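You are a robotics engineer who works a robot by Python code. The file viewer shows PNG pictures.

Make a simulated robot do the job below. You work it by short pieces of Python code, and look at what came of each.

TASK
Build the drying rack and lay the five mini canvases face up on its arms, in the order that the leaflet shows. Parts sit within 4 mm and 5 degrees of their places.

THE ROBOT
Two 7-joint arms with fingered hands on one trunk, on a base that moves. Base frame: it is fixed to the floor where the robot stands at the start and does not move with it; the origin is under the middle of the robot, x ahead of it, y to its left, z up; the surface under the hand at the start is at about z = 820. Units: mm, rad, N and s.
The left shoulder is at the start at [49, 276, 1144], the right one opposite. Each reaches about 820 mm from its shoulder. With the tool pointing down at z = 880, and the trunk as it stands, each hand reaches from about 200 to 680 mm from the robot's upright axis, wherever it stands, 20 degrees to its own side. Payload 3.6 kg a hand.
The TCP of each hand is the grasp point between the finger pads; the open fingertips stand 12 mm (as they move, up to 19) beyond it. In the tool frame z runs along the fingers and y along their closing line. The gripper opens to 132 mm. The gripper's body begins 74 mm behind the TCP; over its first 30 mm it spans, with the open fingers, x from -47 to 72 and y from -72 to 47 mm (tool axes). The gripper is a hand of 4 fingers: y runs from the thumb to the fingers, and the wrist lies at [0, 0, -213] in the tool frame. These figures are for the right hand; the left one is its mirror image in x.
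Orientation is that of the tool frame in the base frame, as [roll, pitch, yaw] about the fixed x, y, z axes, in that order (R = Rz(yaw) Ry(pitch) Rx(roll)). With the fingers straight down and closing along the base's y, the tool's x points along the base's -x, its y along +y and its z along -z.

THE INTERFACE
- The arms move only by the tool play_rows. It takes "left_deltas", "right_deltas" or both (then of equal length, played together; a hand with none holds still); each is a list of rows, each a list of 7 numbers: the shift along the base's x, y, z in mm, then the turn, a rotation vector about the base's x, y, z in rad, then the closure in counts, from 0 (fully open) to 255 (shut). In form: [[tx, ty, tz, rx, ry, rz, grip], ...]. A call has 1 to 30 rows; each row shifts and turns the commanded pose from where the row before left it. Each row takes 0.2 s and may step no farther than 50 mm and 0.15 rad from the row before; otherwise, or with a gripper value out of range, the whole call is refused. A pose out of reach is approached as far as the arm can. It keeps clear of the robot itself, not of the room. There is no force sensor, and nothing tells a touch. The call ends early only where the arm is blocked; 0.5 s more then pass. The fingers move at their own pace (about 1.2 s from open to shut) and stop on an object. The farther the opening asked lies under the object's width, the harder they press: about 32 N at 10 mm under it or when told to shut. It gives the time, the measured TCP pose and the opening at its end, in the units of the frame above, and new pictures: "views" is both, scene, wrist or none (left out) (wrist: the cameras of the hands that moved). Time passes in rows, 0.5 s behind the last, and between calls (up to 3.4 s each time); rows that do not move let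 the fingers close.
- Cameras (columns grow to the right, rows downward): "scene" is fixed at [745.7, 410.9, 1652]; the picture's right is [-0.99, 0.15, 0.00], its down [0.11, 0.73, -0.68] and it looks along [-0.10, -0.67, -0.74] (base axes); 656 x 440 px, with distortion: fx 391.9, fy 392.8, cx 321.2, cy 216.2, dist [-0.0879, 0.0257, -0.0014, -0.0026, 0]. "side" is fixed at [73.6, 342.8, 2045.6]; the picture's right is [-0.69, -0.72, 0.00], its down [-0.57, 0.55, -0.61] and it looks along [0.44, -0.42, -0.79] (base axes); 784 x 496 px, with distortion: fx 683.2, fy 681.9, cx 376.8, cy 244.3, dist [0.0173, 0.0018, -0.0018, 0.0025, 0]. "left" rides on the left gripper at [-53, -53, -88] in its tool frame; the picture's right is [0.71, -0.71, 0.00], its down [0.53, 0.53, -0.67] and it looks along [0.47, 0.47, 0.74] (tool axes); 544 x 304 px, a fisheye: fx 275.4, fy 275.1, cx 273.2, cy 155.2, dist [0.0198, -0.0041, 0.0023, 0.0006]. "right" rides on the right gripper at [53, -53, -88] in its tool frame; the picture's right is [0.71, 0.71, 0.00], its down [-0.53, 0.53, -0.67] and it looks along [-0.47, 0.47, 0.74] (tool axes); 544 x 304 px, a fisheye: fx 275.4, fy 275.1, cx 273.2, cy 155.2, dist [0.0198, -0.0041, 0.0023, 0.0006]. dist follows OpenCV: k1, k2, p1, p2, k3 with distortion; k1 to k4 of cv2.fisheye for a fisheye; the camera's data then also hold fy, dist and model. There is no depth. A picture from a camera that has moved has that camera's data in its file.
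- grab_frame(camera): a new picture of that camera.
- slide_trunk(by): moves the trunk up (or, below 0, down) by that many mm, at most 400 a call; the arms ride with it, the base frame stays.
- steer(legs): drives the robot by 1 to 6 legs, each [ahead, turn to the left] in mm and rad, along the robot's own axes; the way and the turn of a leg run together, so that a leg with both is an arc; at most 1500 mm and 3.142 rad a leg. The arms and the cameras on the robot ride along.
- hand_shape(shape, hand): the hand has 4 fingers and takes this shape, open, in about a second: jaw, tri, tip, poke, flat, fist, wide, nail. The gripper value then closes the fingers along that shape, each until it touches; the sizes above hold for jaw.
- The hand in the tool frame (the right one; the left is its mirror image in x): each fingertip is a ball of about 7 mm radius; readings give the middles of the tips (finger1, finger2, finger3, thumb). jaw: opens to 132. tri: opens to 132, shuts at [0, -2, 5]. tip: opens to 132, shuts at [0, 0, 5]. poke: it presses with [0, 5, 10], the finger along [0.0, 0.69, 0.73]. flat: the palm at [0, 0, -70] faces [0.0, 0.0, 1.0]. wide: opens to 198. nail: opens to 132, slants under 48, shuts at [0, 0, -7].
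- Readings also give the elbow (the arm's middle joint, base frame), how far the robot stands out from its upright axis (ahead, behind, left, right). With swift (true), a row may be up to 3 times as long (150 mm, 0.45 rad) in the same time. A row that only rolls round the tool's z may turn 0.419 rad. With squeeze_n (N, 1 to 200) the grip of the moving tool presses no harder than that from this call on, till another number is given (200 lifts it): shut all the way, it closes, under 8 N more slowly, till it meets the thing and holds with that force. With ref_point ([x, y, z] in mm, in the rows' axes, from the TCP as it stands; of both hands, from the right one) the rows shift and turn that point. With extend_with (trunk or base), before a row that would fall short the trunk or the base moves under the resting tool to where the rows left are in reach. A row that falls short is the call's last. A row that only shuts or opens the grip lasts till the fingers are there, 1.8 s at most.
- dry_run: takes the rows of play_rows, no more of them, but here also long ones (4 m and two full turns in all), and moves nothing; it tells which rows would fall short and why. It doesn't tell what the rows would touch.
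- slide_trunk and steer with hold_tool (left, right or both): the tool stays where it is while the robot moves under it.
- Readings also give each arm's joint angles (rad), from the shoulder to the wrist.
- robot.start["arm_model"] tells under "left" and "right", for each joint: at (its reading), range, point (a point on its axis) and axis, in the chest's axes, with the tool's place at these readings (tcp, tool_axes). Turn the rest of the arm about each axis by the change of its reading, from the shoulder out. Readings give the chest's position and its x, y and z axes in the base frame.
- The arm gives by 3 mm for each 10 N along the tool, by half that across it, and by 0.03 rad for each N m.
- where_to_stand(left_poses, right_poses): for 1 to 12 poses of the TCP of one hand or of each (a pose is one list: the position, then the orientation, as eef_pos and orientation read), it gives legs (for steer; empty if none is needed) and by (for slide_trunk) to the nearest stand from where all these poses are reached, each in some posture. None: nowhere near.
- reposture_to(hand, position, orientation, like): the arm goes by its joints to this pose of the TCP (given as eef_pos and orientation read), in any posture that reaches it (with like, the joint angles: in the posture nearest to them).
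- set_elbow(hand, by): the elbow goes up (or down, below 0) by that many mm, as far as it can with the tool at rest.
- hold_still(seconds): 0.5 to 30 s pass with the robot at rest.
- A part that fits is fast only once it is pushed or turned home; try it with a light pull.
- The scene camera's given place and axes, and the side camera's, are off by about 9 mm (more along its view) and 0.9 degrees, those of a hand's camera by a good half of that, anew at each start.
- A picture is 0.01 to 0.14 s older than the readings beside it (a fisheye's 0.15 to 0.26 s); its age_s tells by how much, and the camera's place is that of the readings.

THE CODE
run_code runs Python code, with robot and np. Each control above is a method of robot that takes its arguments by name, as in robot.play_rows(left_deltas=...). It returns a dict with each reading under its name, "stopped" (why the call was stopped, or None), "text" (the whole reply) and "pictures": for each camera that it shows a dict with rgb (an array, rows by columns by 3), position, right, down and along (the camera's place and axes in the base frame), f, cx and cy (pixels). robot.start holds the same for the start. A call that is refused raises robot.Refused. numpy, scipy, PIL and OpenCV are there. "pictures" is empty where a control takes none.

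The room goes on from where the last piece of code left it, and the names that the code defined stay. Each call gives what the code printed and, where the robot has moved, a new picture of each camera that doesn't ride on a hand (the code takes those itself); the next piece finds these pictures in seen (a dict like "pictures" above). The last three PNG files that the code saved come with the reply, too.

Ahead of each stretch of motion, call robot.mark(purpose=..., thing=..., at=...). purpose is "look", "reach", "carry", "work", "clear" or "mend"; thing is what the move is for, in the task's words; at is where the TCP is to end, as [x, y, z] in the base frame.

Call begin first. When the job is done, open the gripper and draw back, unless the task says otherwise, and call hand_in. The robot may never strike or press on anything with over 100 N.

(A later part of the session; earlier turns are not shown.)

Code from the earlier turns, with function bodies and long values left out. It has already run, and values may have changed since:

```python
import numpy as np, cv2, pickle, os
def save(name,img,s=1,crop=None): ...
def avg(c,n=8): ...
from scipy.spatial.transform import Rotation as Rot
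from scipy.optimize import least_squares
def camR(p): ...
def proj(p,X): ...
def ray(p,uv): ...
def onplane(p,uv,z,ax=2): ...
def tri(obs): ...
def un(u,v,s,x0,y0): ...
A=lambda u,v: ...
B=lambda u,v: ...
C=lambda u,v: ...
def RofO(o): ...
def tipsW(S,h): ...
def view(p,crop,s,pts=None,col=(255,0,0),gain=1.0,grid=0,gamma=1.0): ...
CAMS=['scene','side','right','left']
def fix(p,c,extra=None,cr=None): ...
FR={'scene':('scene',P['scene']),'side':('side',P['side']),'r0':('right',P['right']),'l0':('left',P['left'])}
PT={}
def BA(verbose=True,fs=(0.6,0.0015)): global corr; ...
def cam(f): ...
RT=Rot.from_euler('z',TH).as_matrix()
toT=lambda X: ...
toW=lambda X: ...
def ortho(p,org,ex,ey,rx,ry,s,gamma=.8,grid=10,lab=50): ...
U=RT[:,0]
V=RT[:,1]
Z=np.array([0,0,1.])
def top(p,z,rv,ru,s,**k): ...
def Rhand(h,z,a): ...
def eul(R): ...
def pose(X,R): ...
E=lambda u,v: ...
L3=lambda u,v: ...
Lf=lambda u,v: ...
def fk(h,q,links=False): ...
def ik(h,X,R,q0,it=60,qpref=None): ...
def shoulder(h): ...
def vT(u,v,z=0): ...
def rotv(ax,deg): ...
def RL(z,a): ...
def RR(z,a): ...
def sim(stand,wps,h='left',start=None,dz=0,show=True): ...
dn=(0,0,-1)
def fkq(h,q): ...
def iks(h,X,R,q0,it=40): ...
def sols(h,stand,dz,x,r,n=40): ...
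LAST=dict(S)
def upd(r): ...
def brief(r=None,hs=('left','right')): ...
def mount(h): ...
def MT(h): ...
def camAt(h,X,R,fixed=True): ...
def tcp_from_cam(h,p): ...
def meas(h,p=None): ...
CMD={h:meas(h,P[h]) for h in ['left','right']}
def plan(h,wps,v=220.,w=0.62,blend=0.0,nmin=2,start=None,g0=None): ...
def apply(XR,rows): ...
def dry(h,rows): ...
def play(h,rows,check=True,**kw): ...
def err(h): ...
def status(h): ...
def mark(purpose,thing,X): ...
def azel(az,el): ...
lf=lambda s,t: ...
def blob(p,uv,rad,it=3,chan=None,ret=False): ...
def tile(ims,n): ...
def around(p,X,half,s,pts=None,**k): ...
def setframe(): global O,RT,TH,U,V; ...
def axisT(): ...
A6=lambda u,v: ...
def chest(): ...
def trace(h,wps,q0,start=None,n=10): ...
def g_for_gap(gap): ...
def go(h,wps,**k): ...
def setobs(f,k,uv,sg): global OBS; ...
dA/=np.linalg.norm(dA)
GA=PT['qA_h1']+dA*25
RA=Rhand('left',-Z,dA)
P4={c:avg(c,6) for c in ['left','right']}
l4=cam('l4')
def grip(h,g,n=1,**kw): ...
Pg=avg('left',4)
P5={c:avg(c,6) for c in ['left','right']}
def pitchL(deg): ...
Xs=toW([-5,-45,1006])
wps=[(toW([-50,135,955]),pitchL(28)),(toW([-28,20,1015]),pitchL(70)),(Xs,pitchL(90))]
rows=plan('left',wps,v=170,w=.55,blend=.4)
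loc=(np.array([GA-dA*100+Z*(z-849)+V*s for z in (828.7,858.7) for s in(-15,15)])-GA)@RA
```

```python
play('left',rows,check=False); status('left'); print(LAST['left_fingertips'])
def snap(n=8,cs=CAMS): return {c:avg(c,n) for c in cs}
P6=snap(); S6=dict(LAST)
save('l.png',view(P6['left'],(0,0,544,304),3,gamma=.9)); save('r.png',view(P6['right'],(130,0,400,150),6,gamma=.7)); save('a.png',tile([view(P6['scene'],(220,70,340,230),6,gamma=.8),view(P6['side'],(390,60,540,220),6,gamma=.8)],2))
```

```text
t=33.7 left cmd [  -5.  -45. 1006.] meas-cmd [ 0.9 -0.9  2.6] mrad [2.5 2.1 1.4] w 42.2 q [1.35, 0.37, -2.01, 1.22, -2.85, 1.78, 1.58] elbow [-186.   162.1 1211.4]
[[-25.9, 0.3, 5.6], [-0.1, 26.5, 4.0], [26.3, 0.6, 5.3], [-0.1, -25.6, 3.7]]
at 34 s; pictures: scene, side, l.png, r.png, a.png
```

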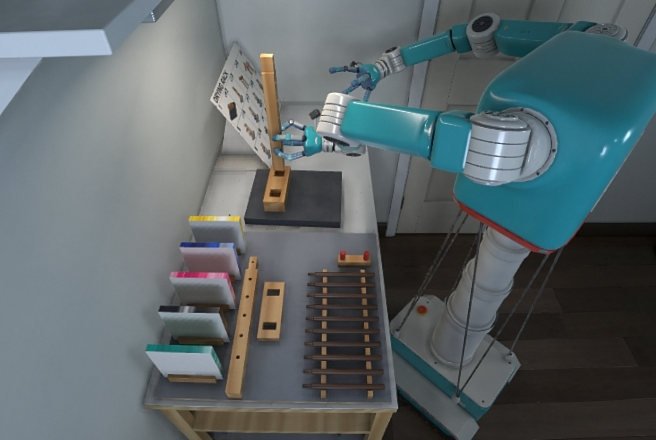

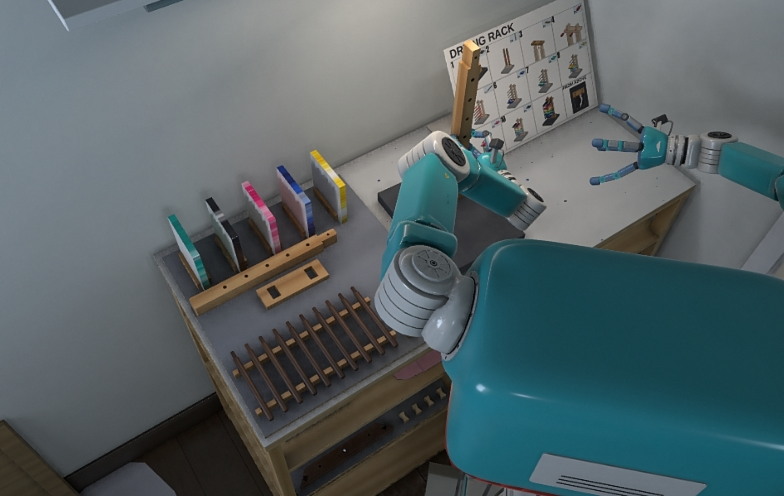

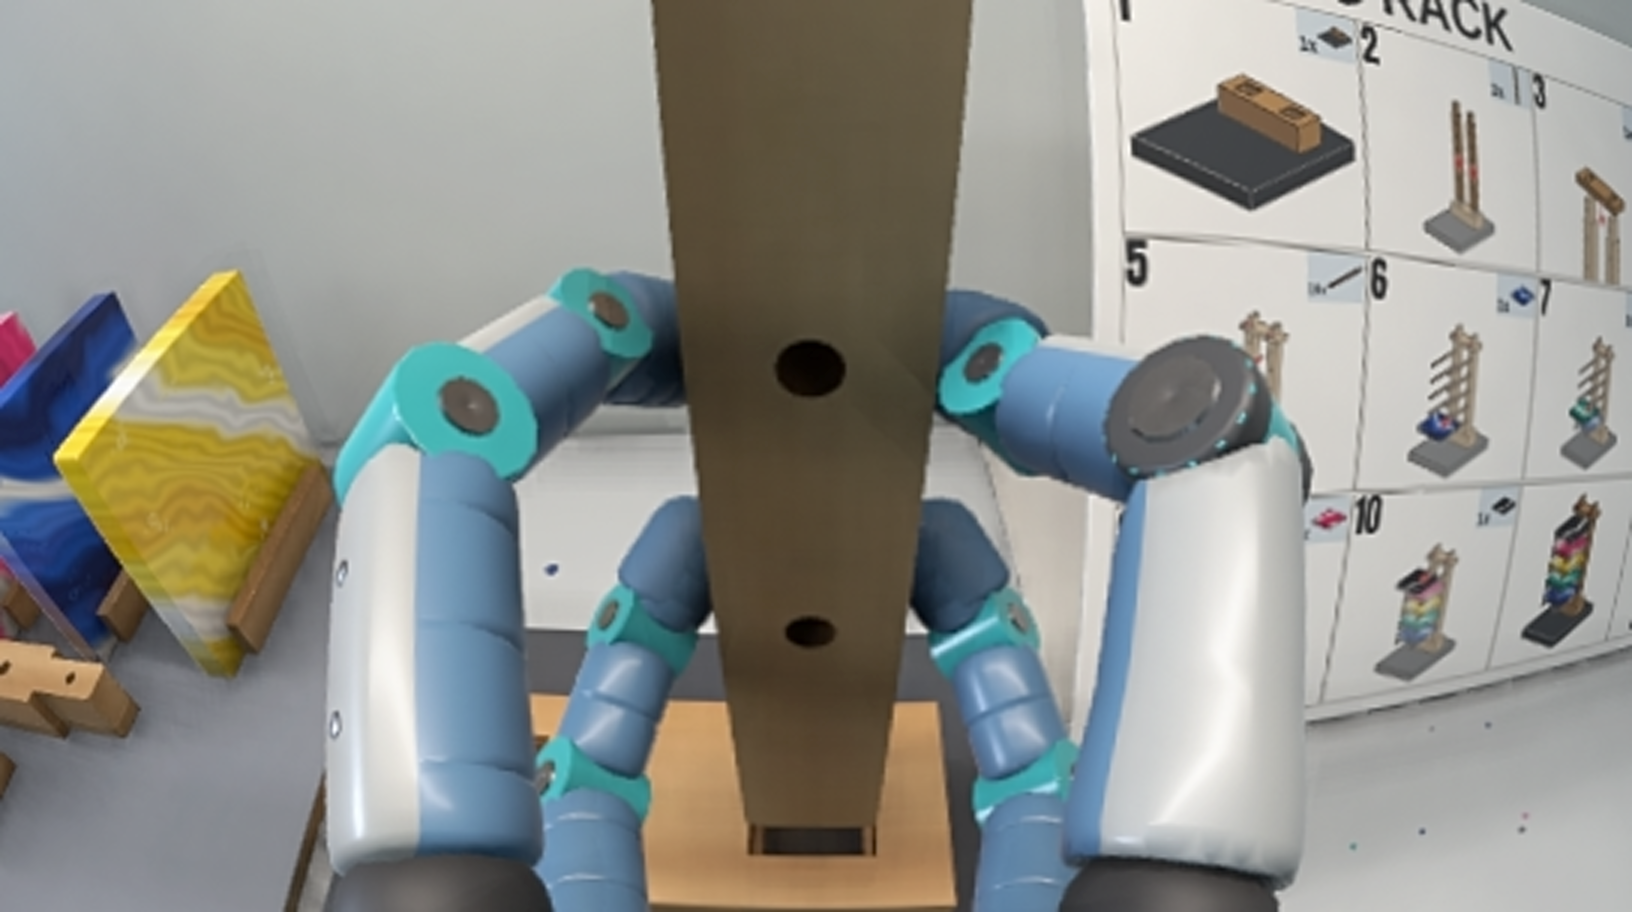

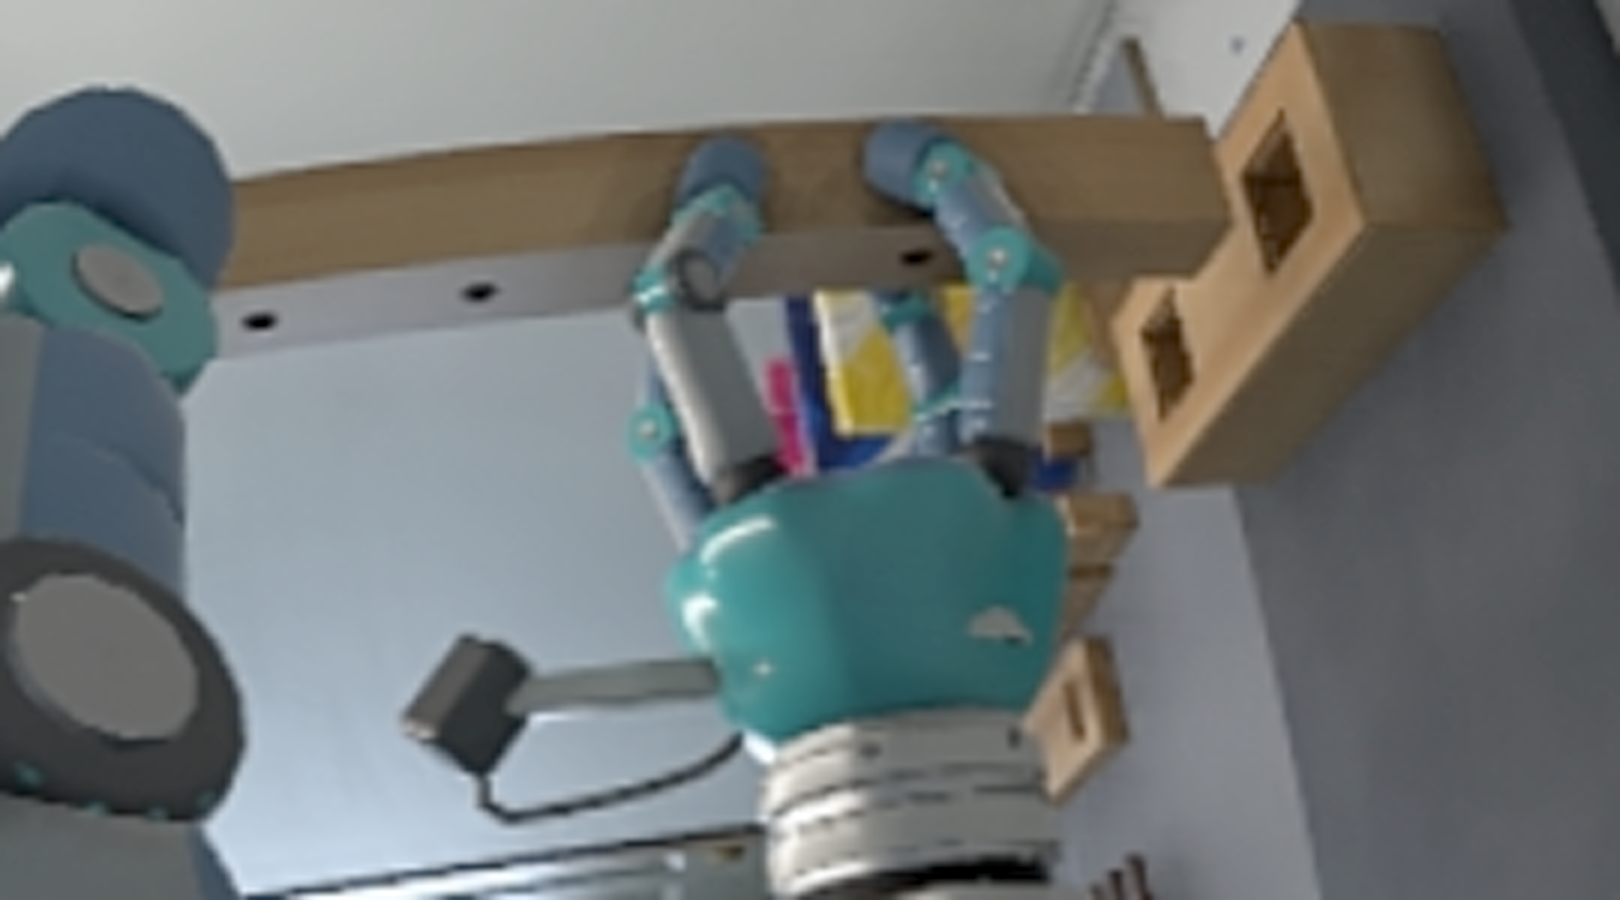

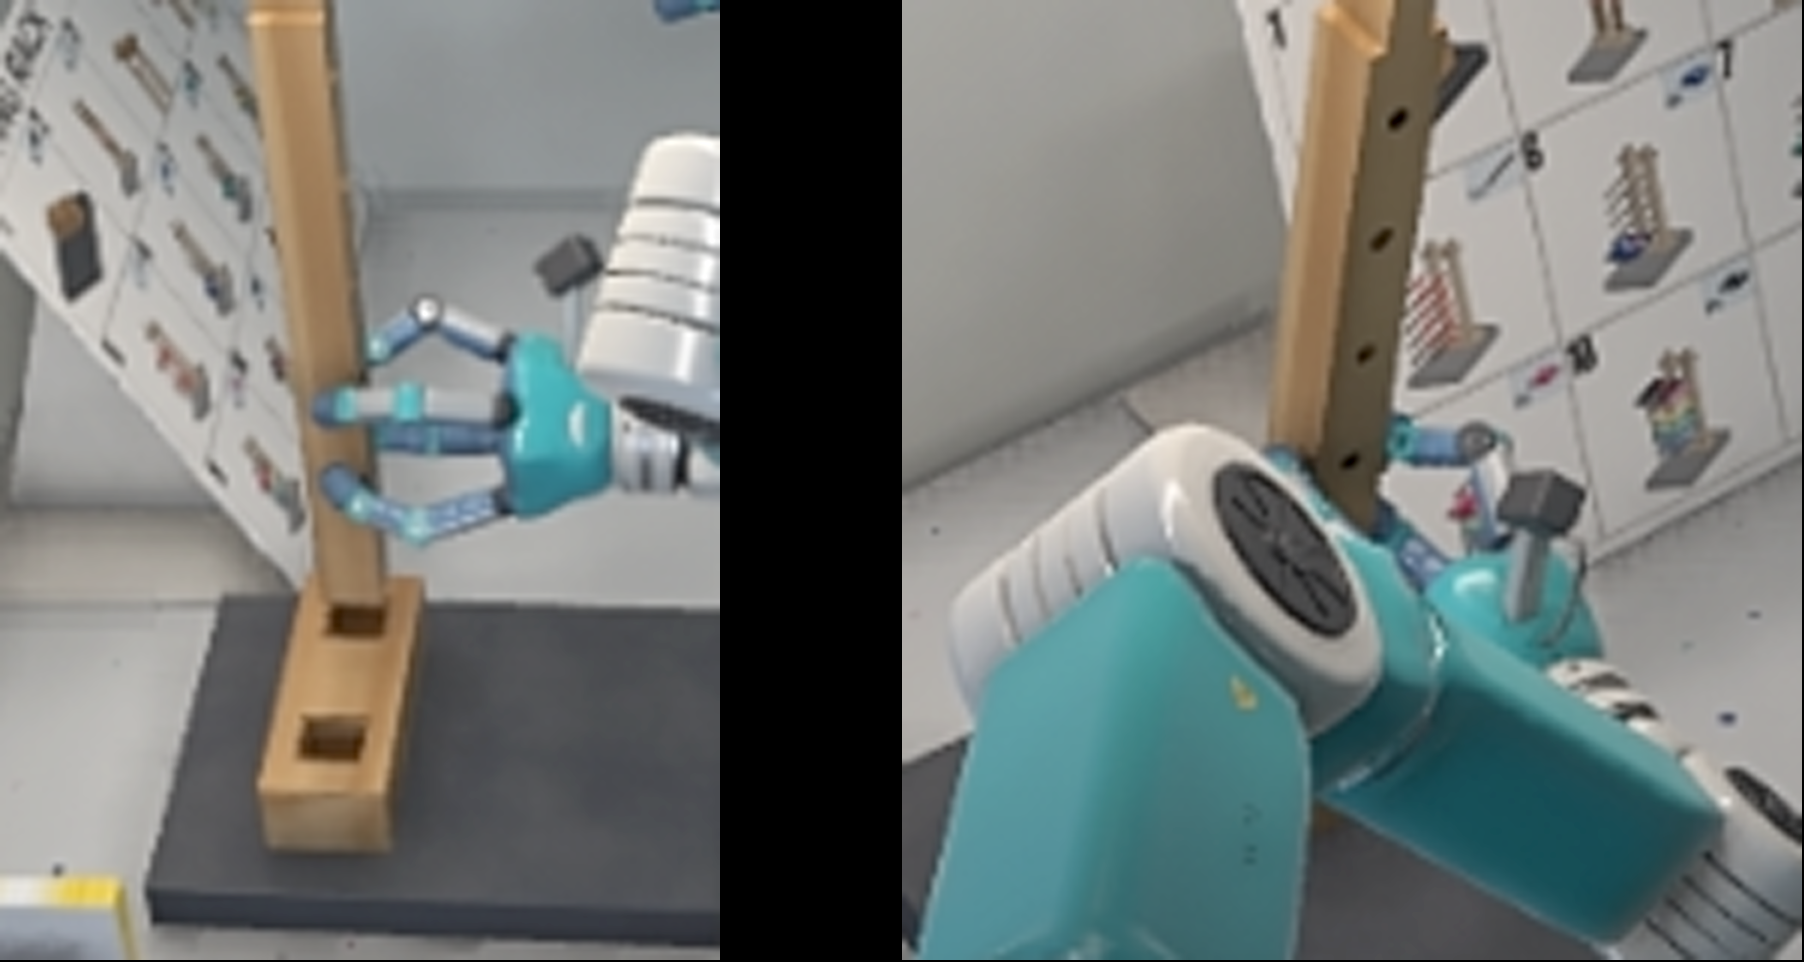

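```python
from scipy.ndimage import gaussian_filter1d
def edgepts(p,A,B,n=10,s=3.0,minstr=4.0,pol=0,wch=None):
    A=np.asarray(A,float);B=np.asarray(B,float); ts=(np.arange(n)+.5)/n
    X=A+(B-A)*ts[:,None]; uv=proj(p,X); t=proj(p,X+(B-A)*1e-3)-uv; t/=np.linalg.norm(t,axis=1)[:,None]; nr=np.c_[-t[:,1],t[:,0]]
    im=p['rgb'].astype(np.float32); H,W=im.shape[:2]; k=np.arange(-s-2,s+2.01,.2); out=[]
    for i in range(n):
        if not(3<uv[i,0]<W-4 and 3<uv[i,1]<H-4): continue
        q=uv[i]+k[None,:,None]*nr[i]+np.linspace(-1.5,1.5,7)[:,None,None]*t[i]
        pr=cv2.remap(im,q[...,0].astype(np.float32),q[...,1].astype(np.float32),cv2.INTER_CUBIC,borderMode=cv2.BORDER_REPLICATE).mean(0)
        d=gaussian_filter1d(pr,2.0,axis=0,order=1)/.2
        if wch is not None: g=d@np.asarray(wch,float); g=np.abs(g) if pol==0 else np.maximum(g*pol,0)
        else: g=np.linalg.norm(d,axis=1)/3**.5 if pol==0 else np.maximum(d.mean(1)*pol,0)
        ok=np.abs(k)<=s; j=np.argmax(g*ok*np.exp(-.5*(k/(s*1.2))**2))
        while 0<j<len(k)-1 and g[j+1]>g[j]: j+=1
        while 0<j<len(k)-1 and g[j-1]>g[j]: j-=1
        if g[j]<minstr or abs(k[j])>s or j<1 or j>len(k)-2: continue
        den=g[j-1]-2*g[j]+g[j+1]; o=k[j]+(.2*.5*(g[j-1]-g[j+1])/den if den<0 else 0)
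        out.append(uv[i]+o*nr[i])
    return np.array(out).reshape(-1,2)
def nudge(p,k):
    R=camR(p); q=dict(p); q['position']=p['position']+k[:3]@R; q['right'],q['down'],q['along']=Rot.from_rotvec(k[3:]*1e-3).as_matrix().T@R; return q
class Fit:
    """named params with priors; edges/points given in T coords by functions of the params"""
    def __init__(s,cams,pri,campri=None):
        s.c=cams; s.pri=dict(pri); s.E=[]; s.Pn=[]
        for f in cams:
            a,b=(campri or {}).get(f,(1.0,2.5) if cams[f]['model']=='fisheye' else (1.5,1.0)); s.pri['cam_'+f]=(np.zeros(6),np.repeat([a,b],3))
        s.x={k:np.atleast_1d(np.array(v[0],float)) for k,v in s.pri.items()}
    def cam(s,f,x=None): return nudge(s.c[f],(x or s.x)['cam_'+f])
    def edge(s,f,fn,n=8,sg=.35,**k): s.E.append(dict(f=f,fn=fn,n=n,sg=sg,k=k,uv=None))
    def point(s,f,fn,uv=None,rad=None,sg=.2): s.Pn.append(dict(f=f,fn=fn,uv=None if uv is None else np.array(uv,float),rad=rad,sg=sg))
    def measure(s,srch):
        cs={f:s.cam(f) for f in s.c}
        for e in s.E:
            d=e['fn'](s.x); A,B=toW(d[0]),toW(d[1]); c=cs[e['f']]
            if len(d)>2: A,B=s.sil(c,A,B,d[2])
            k=dict(e['k']); ss=min(srch,k.pop('smax',99))
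            e['uv']=edgepts(c,A,B,e['n'],ss,**k); e['ray']=ray(s.c[e['f']],e['uv'])@camR(s.c[e['f']]).T if len(e['uv']) else np.zeros((0,3))
        for e in s.Pn:
            if e['rad']: e['uv']=blob(cs[e['f']],proj(cs[e['f']],toW(e['fn'](s.x)))[0],e['rad'])
    @staticmethod
    def sil(c,A,B,r):
        d=(B-A)/np.linalg.norm(B-A); w=A-c['position']; w=w-d*(w@d); L=np.linalg.norm(w); w/=L; n=np.cross(d,w)
        o=r*n*np.sqrt(1-(r/L)**2)-w*r*r/L; return A+o,B+o
    def res(s,v,det=False):
        x={};i=0
        for k in s.pri: n=len(s.x[k]); x[k]=v[i:i+n]; i+=n
        cs={f:s.cam(f,x) for f in s.c}; Rs={f:camR(c) for f,c in cs.items()}; r=[]
        for e in s.E:
            if not len(e['uv']): r.append(np.zeros(0)); continue
            c=cs[e['f']]; d=e['fn'](x); A,B=toW(d[0]),toW(d[1])
            if len(d)>2: A,B=s.sil(c,A,B,d[2])
            n=np.cross(A-c['position'],B-c['position']); n/=np.linalg.norm(n); r.append(e['ray']@Rs[e['f']]@n*c['f']/e['sg'])
        for e in s.Pn: r.append(np.zeros(0) if e['uv'] is None else (proj(cs[e['f']],toW(e['fn'](x)))[0]-e['uv'])/e['sg'])
        if det: return r
        pr=np.concatenate([np.atleast_1d((x[k]-s.pri[k][0])/s.pri[k][1]) for k in s.pri]); r=np.concatenate(r)
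        return np.r_[r*np.sqrt(2*np.log1p(r*r/2.5)*1.25/np.maximum(r*r,1e-9)),pr]
    def solve(s,searches=(4,2.5,1.5),show=None):
        for sr in searches:
            s.measure(sr); o=least_squares(s.res,np.concatenate([s.x[k] for k in s.pri]),x_scale=np.concatenate([np.ones(len(s.x[k]))*s.pri[k][1] for k in s.pri]),max_nfev=15); i=0
            s.cov=np.linalg.inv(o.jac.T@o.jac); sd=np.sqrt(np.diag(s.cov)); s.sd={}
            for k in s.pri: n=len(s.x[k]); s.x[k]=o.x[i:i+n]; s.sd[k]=sd[i:i+n]; i+=n
        s.r=s.res(o.x,True)
        for k in (show if show is not None else s.pri): print(' ',k,np.round(s.x[k],2).tolist(),'sd',np.round(s.sd[k],2).tolist())
        return s.x
    def report(s):
        print(' '.join(f"{e['f']}{i}:{len(r)}/{np.median(r)*e['sg']:.2f}" for i,(e,r) in enumerate(zip(s.E,s.r)) if len(r)))
        print([(e['f'],np.round(r*e['sg'],2).tolist()) for e,r in zip(s.Pn,s.r[len(s.E):])])
    def draw(s,f,crop,sc,gamma=.8):
        c=s.cam(f); im=view(c,crop,sc,gamma=gamma); px=lambda uv:tuple(int(round(a)) for a in (np.array(uv)-crop[:2]+.5)*sc-.5)
        for e in s.E:
            if e['f']!=f: continue
            d=e['fn'](s.x); A,B=toW(d[0]),toW(d[1])
            if len(d)>2: A,B=s.sil(c,A,B,d[2])
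            uv=proj(c,A+(B-A)*np.linspace(0,1,12)[:,None])
            for a,b in zip(uv,uv[1:]): cv2.line(im,px(a),px(b),(0,255,0),1)
            for a in e['uv']: cv2.circle(im,px(a),2,(255,0,0),-1)
        for e in s.Pn:
            if e['f']==f:
                cv2.drawMarker(im,px(proj(c,toW(e['fn'](s.x)))[0]),(0,255,0),cv2.MARKER_CROSS,9,1)
                if e['uv'] is not None: cv2.circle(im,px(e['uv']),2,(255,0,0),-1)
        return im
def body(k): return lambda x,l:x[k][:3]+cv2.Rodrigues(x[k][3:6]*1e-3)[0]@np.asarray(l,float)
ZB=889.5
def block_edges(F,f,which,n=6):
    b=lambda x:x['blk']   # half u, half v, socket half
    D={'front':lambda x:((-b(x)[0],-74,ZB),(-b(x)[0],74,ZB)),'frontR':lambda x:((-b(x)[0],-74,ZB),(-b(x)[0],-15,ZB)),'frontL':lambda x:((-b(x)[0],15,ZB),(-b(x)[0],74,ZB)),
       'right':lambda x:((-25,-b(x)[1],ZB),(25,-b(x)[1],ZB)),'left':lambda x:((-25,b(x)[1],ZB),(25,b(x)[1],ZB)),
       'backR':lambda x:((b(x)[0],-76,ZB),(b(x)[0],-66,ZB)),'backL':lambda x:((b(x)[0],66,ZB),(b(x)[0],76,ZB)),'backM':lambda x:((b(x)[0],-25,ZB),(b(x)[0],-12,ZB)),'backH':lambda x:((b(x)[0],-10,ZB),(b(x)[0],74,ZB))}
    for nm,v in [('R',-45),('L',45)]:
        D[nm+'f']=lambda x,v=v:((-b(x)[2],v-12,ZB),(-b(x)[2],v+12,ZB)); D[nm+'b']=lambda x,v=v:((b(x)[2],v-12,ZB),(b(x)[2],v+12,ZB))
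        D[nm+'l']=lambda x,v=v:((-13,v+b(x)[2],ZB),(13,v+b(x)[2],ZB)); D[nm+'r']=lambda x,v=v:((-13,v-b(x)[2],ZB),(13,v-b(x)[2],ZB))
        D[nm+'l0']=lambda x,v=v:((-14,v+b(x)[2],ZB),(-6,v+b(x)[2],ZB)); D[nm+'r0']=lambda x,v=v:((-14,v-b(x)[2],ZB),(-6,v-b(x)[2],ZB))
    for w in which.split(): F.edge(f,D[w],n=n if not w.endswith(('0','kR','kL','kM')) else 3,smax=2.0)
def post_edge(F,f,su,sv,z0,z1,k='post',n=8,**kw):
    B_=body(k); F.edge(f,lambda x:(B_(x,(su*x['pw'][0],sv*x['pw'][0],z0)),B_(x,(su*x['pw'][0],sv*x['pw'][0],z1))),n=n,**kw)
HZ=[75,125,175,225,275,326.5]
def post_hole(F,f,i,rad,k='post',sg=.2):
    B_=body(k); F.point(f,lambda x:B_(x,(-15,0,HZ[i])),rad=rad,sg=sg)
def cams(Px,cs=CAMS): return {c:fix(Px[c],c) for c in cs}
F=Fit(cams(P6),{'post':([-2,-45.5,908,0,0,0],[4,4,4,20,20,20]),'blk':([29.7,79.5,15.8],[.7,.7,.5]),'pw':([15],[.3])})
block_edges(F,'left','frontR right backR backM Rf Rl0 Rr0'); block_edges(F,'right','front right backR Rf Rr Rb Rl Lf Lr Lb Ll'); block_edges(F,'scene','front backH Lf Lb Ll Lr Rf Rl')
for sv in(-1,1):
    post_edge(F,'left',-1,sv,3,55); post_edge(F,'left',-1,sv,135,165)
B_=body('post'); F.edge('left',lambda x:(B_(x,(-15,-12,0)),B_(x,(-15,12,0))),n=6)
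post_hole(F,'left',0,12); post_hole(F,'left',1,17)
for i in (0,2,3): post_hole(F,'right',i,5)
for i in (2,3,4,5): post_hole(F,'side',i,3)
post_edge(F,'right',1,-1,3,65); post_edge(F,'right',1,-1,130,220); post_edge(F,'right',-1,1,145,225); post_edge(F,'right',-1,1,20,35,n=3)
post_edge(F,'scene',1,1,130,300); post_edge(F,'scene',1,1,20,70,n=4); post_edge(F,'scene',-1,-1,140,300); post_edge(F,'scene',-1,-1,5,55,n=4)
F.solve(); F.report()
save('a.png',F.draw('left',(170,0,370,304),4)); save('b.png',F.draw('right',(150,0,400,100),7)); save('c.png',F.draw('scene',(245,50,310,220),7))
```

```text
post [-1.22, -45.04, 908.46, 9.12, 9.56, -10.59] sd [0.18, 0.18, 0.31, 1.67, 1.36, 8.71]
  blk [30.13, 79.92, 16.05] sd [0.17, 0.17, 0.09]
  pw [14.94] sd [0.04]
  cam_scene [0.14, 0.29, -0.41, -0.09, 0.09, 0.42] sd [0.91, 0.92, 1.46, 0.8, 0.78, 0.92]
  cam_side [0.38, -0.28, -0.29, 0.12, 0.24, 0.04] sd [1.06, 1.07, 1.43, 0.74, 0.74, 0.97]
  cam_right [0.13, 0.26, -0.57, -1.02, 0.73, 1.98] sd [0.63, 0.69, 0.61, 1.56, 1.27, 1.55]
  cam_left [-0.4, 2.05, -0.46, -2.46, 1.89, -2.01] sd [0.38, 0.33, 0.43, 1.52, 1.94, 1.88]
left1:6/-0.04 left2:3/-0.05 left3:2/-0.13 left4:6/0.11 left5:3/-0.25 left6:3/0.21 right7:6/-0.19 right8:6/0.15 right9:3/0.75 right10:6/0.00 right11:6/0.01 right12:6/0.02 right13:6/0.02 right14:6/0.06 right15:6/-0.14 right16:6/0.11 right17:6/0.12 scene18:6/0.03 scene19:6/-0.09 scene20:6/-0.01 scene21:6/-0.28 scene22:6/0.08 scene23:6/0.18 scene24:6/0.19 scene25:6/-0.12 left26:8/-0.02 left27:8/0.12 left28:8/0.03 left29:8/0.01 left30:6/-0.07 right31:8/-0.06 right32:8/-0.07 right33:8/0.05 right34:2/-0.08 scene35:8/-0.21 scene36:4/-0.30 scene37:8/0.06 scene38:3/-0.15
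[('left', [0.2, 0.18]), ('left', [0.08, -0.03]), ('right', [0.37, -0.0]), ('right', [0.01, 0.06]), ('right', [-0.23, 0.03]), ('side', [0.01, 0.03]), ('side', [-0.03, 0.08]), ('side', [0.04, -0.07]), ('side', [-0.01, -0.05])]
at 34 s; pictures: a.png, b.png, c.png
```

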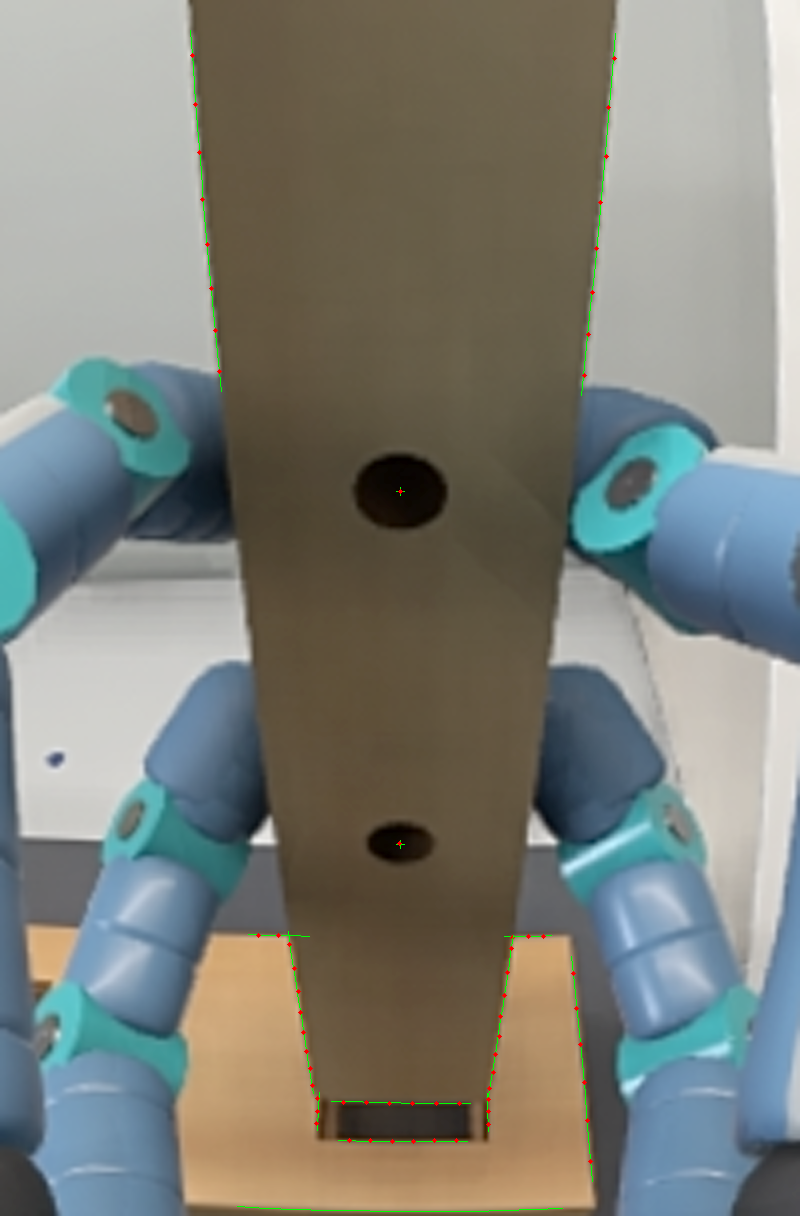

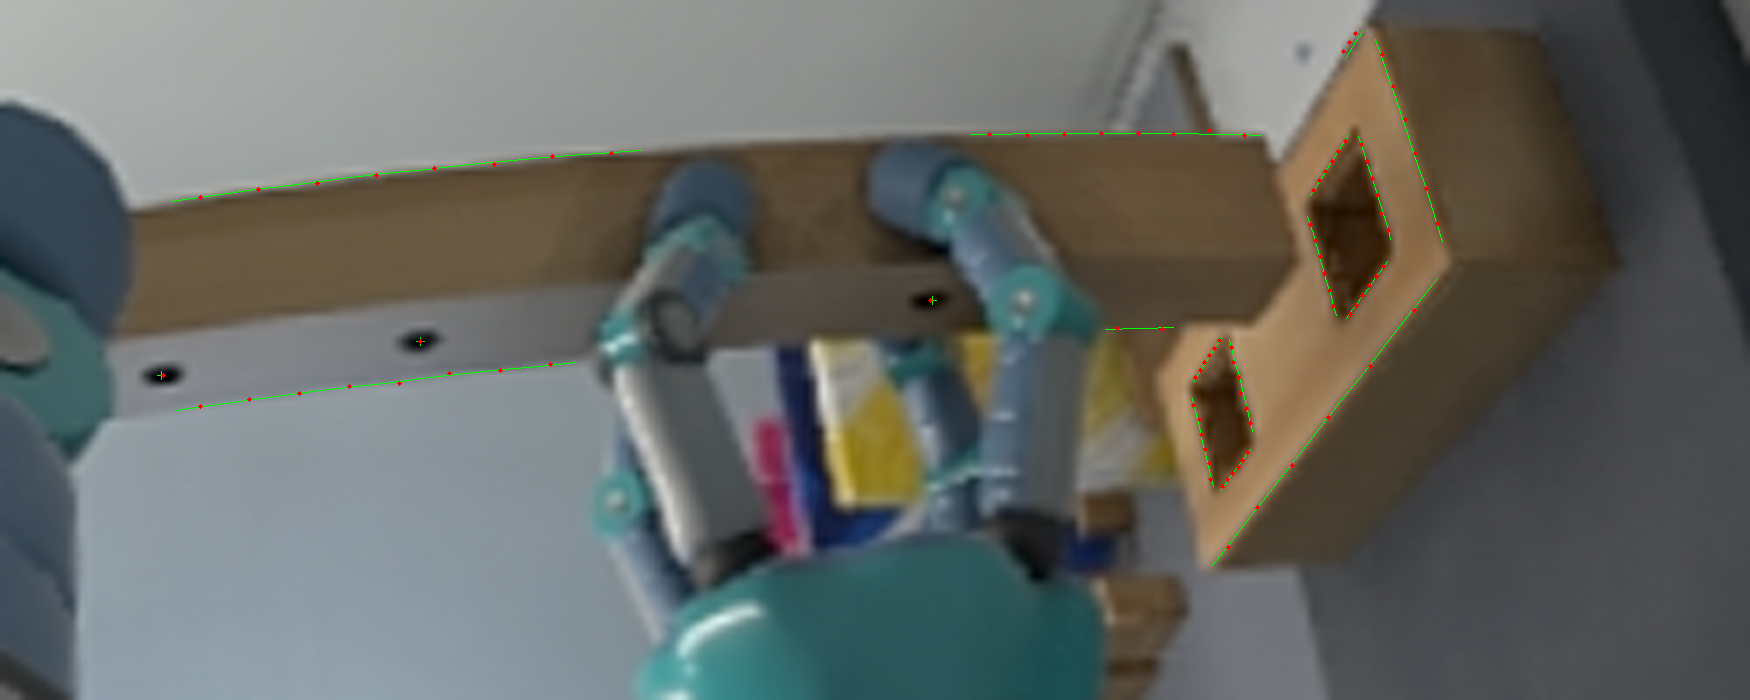

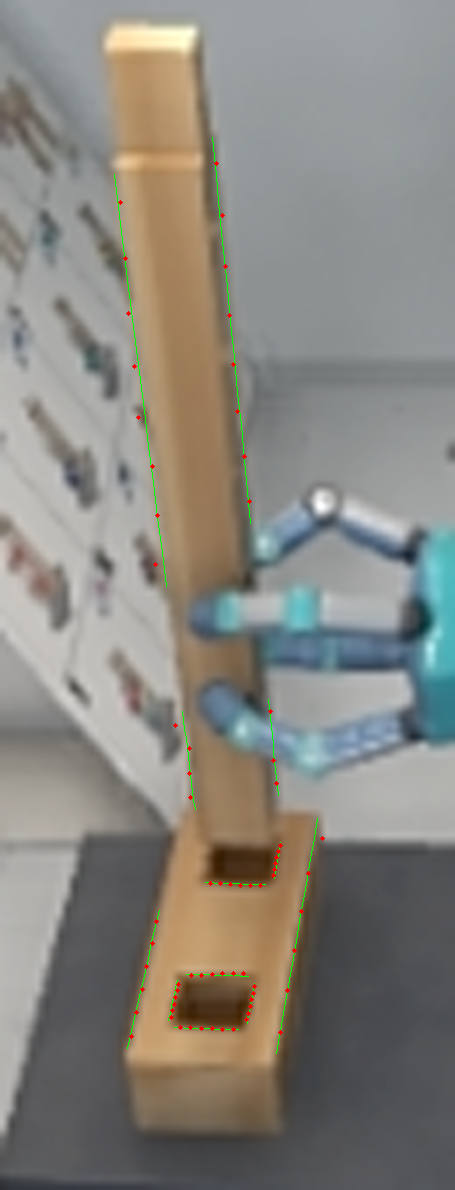

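```python
def retarget(h,cur,des,cmd=None):
    """cur/des: [u,v,z,rx,ry,rz(mrad)] of the held part in T; returns the tool pose that takes it there"""
    X,R=CMD[h] if cmd is None else cmd; cur=np.asarray(cur,float); des=np.asarray(des,float)
    D=RT@(Rot.from_rotvec(des[3:]*1e-3)*Rot.from_rotvec(cur[3:]*1e-3).inv()).as_matrix()@RT.T
    return toW(des[:3])+D@(X-toW(cur[:3])),D@R
cur=F.x['post'].copy(); cur[5]=-5
X,R=retarget('left',cur,[0,-45,893,0,0,0])
mark('carry','the first post',X-Z*43)
go('left',[(X,R)],v=40); status('left')
def fit_postR(Px,z):
    F=Fit(cams(Px),{'post':([0,-45,z,0,0,0],[3,3,3,15,15,15]),'blk':([30.1,79.9,16.05],[.2,.2,.1]),'pw':([14.95],[.05])})
    dz=z-ZB
    block_edges(F,'left','frontR right backR backM Rf'); block_edges(F,'right','front right backR Rf Rr Lf Lr Lb Ll'); block_edges(F,'scene','front backH Lf Lb Ll Lr')
    for sv in(-1,1):
        post_edge(F,'left',-1,sv,max(6,6-dz),55); post_edge(F,'left',-1,sv,135,165)
    B_=body('post')
    post_hole(F,'left',0,12); post_hole(F,'left',1,17)
    for i in (0,2,3): post_hole(F,'right',i,5)
    for i in (2,3,4,5): post_hole(F,'side',i,3)
    post_edge(F,'right',1,-1,max(25,25-dz),70); post_edge(F,'right',1,-1,130,220); post_edge(F,'right',-1,1,145,225); post_edge(F,'right',-1,-1,max(3,3-dz),48,n=5,smax=1.5)
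    post_edge(F,'scene',1,1,130,300); post_edge(F,'scene',-1,-1,140,300)
    F.solve(show=['post','cam_left','cam_right']); return F
P7=snap(); F=fit_postR(P7,893); F.report()
save('a.png',F.draw('left',(200,180,340,304),8)); save('b.png',F.draw('right',(200,0,400,100),8))
```

```text
t=34.7 left cmd [ -4.7 -44.1 990.5] meas-cmd [0.1 0.3 1.4] mrad [ 6.5  4.7 -2.6] w 42.2 q [1.38, 0.3, -2.14, 1.16, -2.74, 1.74, 1.68] elbow [-199.2  148.3 1210.3]
  post [-0.47, -42.73, 893.27, 2.67, 4.57, -14.92] sd [0.23, 0.25, 0.27, 1.71, 1.6, 8.78]
  cam_left [-0.73, 0.12, -1.56, -2.25, 1.13, -1.68] sd [0.4, 0.33, 0.36, 1.53, 1.92, 1.83]
  cam_right [0.2, 0.35, 0.59, -1.3, -1.46, 1.94] sd [0.64, 0.68, 0.58, 1.56, 1.28, 1.65]
left0:6/0.15 left1:6/-0.00 left2:3/0.05 left3:2/0.17 left4:6/-0.15 right5:6/-0.19 right6:6/0.16 right7:3/0.71 right8:6/0.05 right9:6/0.02 right10:6/-0.04 right11:6/-0.01 right12:6/0.07 right13:6/0.08 scene14:6/0.07 scene15:6/-0.03 scene16:6/0.06 scene17:6/-0.25 scene18:6/0.01 scene19:6/0.09 left20:7/0.14 left21:8/0.07 left22:8/0.01 left23:8/0.06 right24:8/-0.04 right25:8/-0.08 right26:8/0.03 right27:3/-0.04 scene28:8/-0.44 scene29:8/0.07
[('left', [0.15, 0.11]), ('left', [0.04, -0.08]), ('right', [0.07, 0.06]), ('right', [0.18, 0.01]), ('right', [-0.08, 0.11]), ('side', [0.04, 0.13]), ('side', [-0.02, 0.08]), ('side', [-0.1, -0.05]), ('side', [0.05, -0.21])]
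at 35 s; pictures: scene, side, a.png, b.png
```

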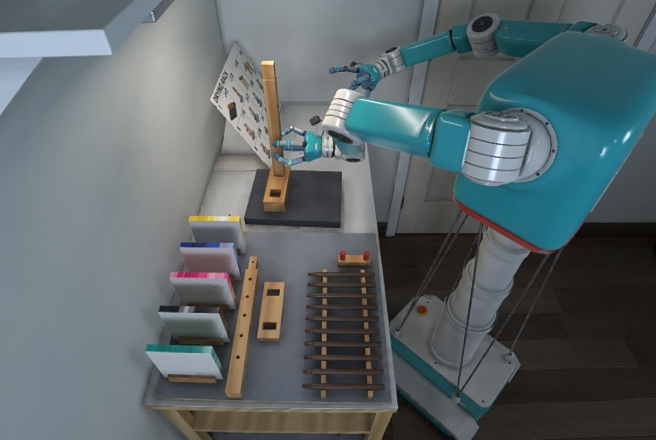

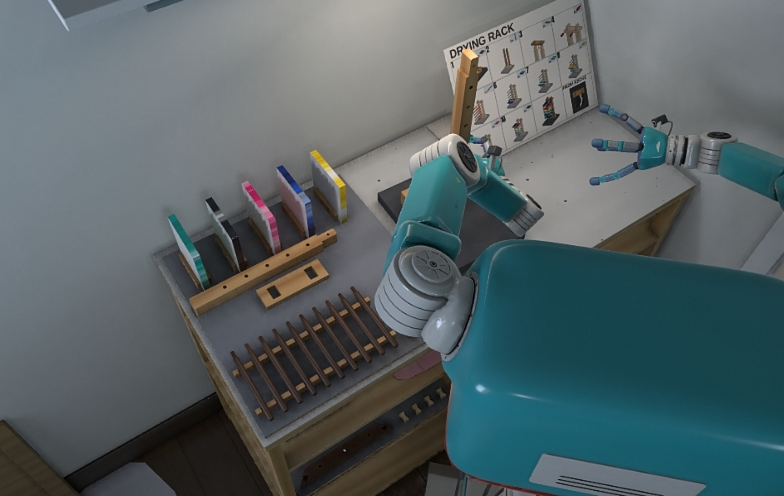

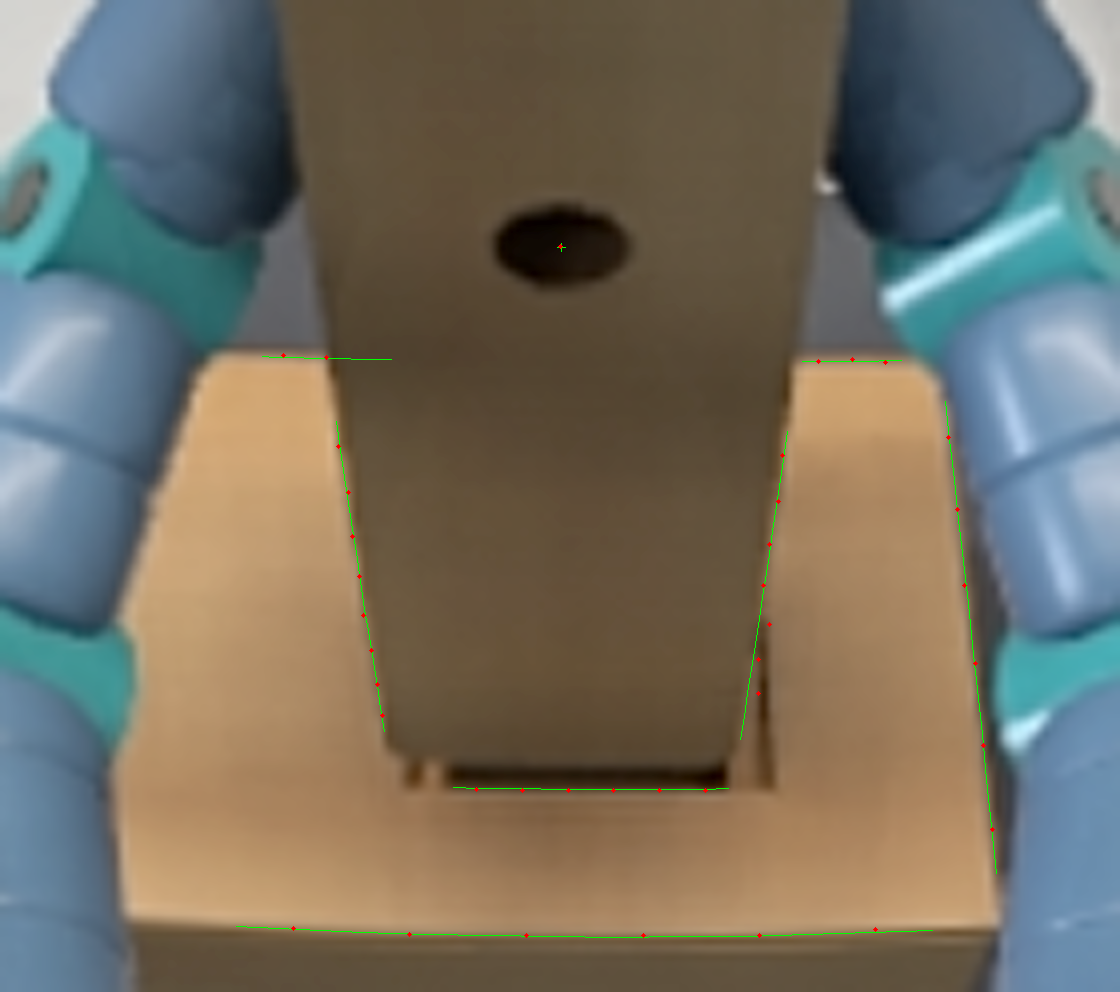

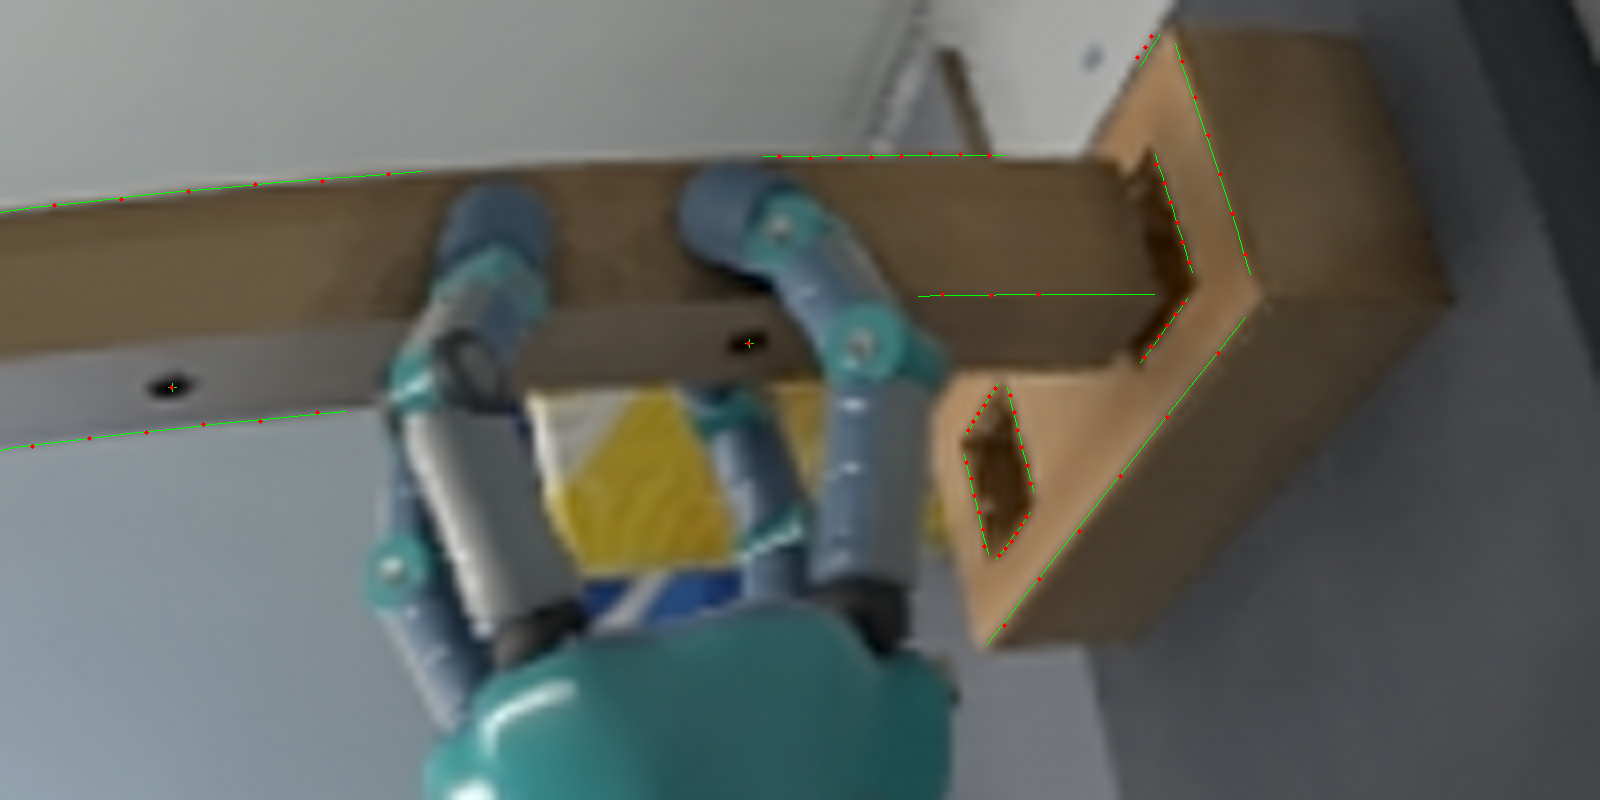

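```python
def shift(h,du=0,dv=0,dz=0,v=40,g=None,**k):
    X,R=CMD[h]; return go(h,[(X+vT(du,dv,dz),R,g)],v=v,**k)
shift('left',0.5,-2.2,-2); status('left')
P7=snap(); F=fit_postR(P7,891.3)
save('a.png',F.draw('left',(200,200,340,304),8))
```

```text
t=35.6 left cmd [ -4.2 -46.3 988.5] meas-cmd [ 0.3 -0.4  2.1] mrad [ 0.2 -0.2  2.3] w 42.2 q [1.4, 0.27, -2.2, 1.14, -2.68, 1.72, 1.71] elbow [-206.4  139.2 1213.5]
  post [0.98, -46.04, 889.63, -3.26, -0.53, -4.68] sd [0.22, 0.25, 0.27, 1.73, 1.58, 8.52]
  cam_left [-0.42, 1.88, 0.29, -2.29, 1.32, -1.93] sd [0.4, 0.32, 0.35, 1.54, 1.93, 1.82]
  cam_right [0.1, -0.23, -0.81, -0.71, 1.68, 4.74] sd [0.64, 0.68, 0.58, 1.56, 1.28, 1.65]
at 36 s; pictures: scene, side, a.png
```

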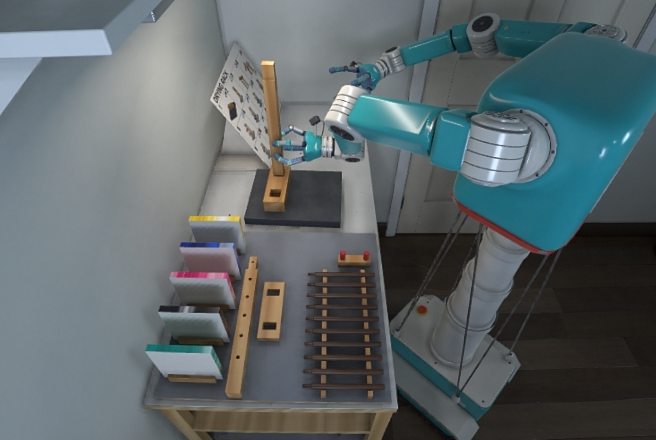

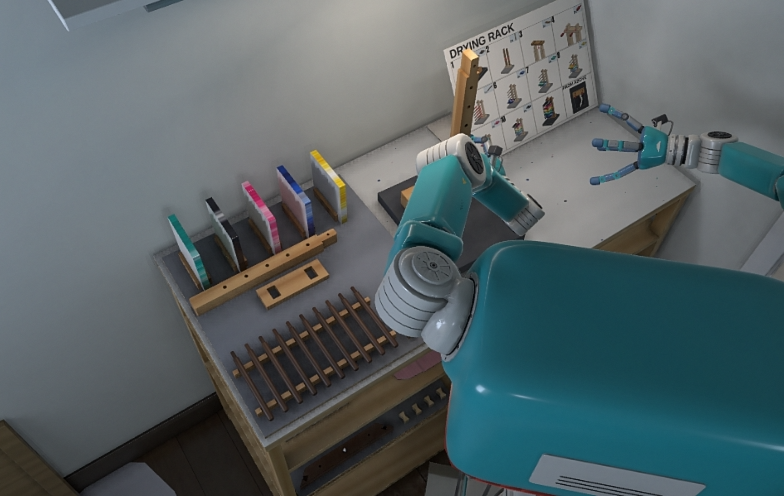

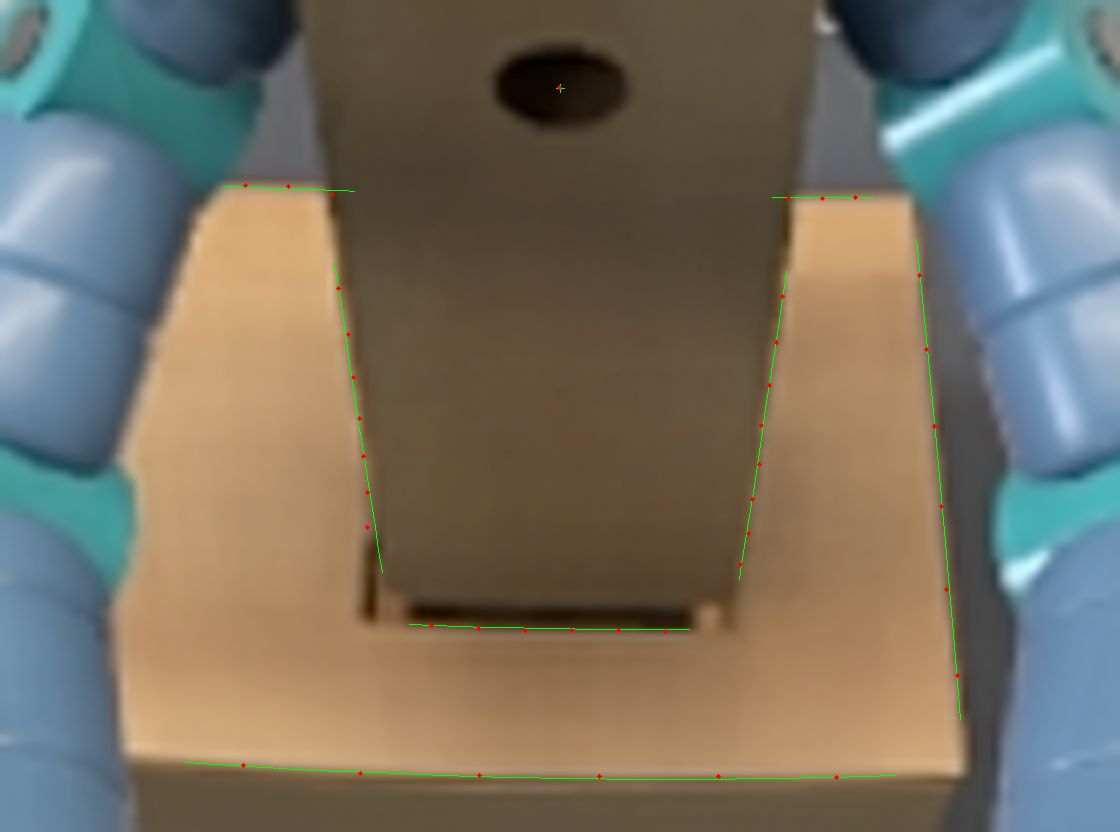

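```python
X,R=CMD['left']
go('left',[(X+vT(-.7,.8,-.5),R,None,8),(X+vT(-.7,.8,-8),R,None,20)]); status('left')
P7=snap(); F=fit_postR(P7,882)
save('a.png',F.draw('left',(200,170,340,304),7))
```

```text
t=36.6 left cmd [ -4.9 -45.5 980.5] meas-cmd [ 1.3 -0.4  4.2] mrad [ 0.1 -4.   3.5] w 42.2 q [1.38, 0.26, -2.2, 1.11, -2.68, 1.72, 1.71] elbow [-204.3  139.3 1206.4]
  post [0.83, -45.38, 884.51, -0.92, -0.97, -5.33] sd [0.23, 0.25, 0.27, 1.7, 1.55, 8.58]
  cam_left [-1.46, 1.59, -1.35, -3.89, 0.19, -0.65] sd [0.39, 0.32, 0.35, 1.55, 1.93, 1.79]
  cam_right [0.22, -0.11, -0.57, 0.29, 0.55, 1.7] sd [0.65, 0.69, 0.59, 1.6, 1.38, 1.66]
at 37 s; pictures: scene, side, a.png
```

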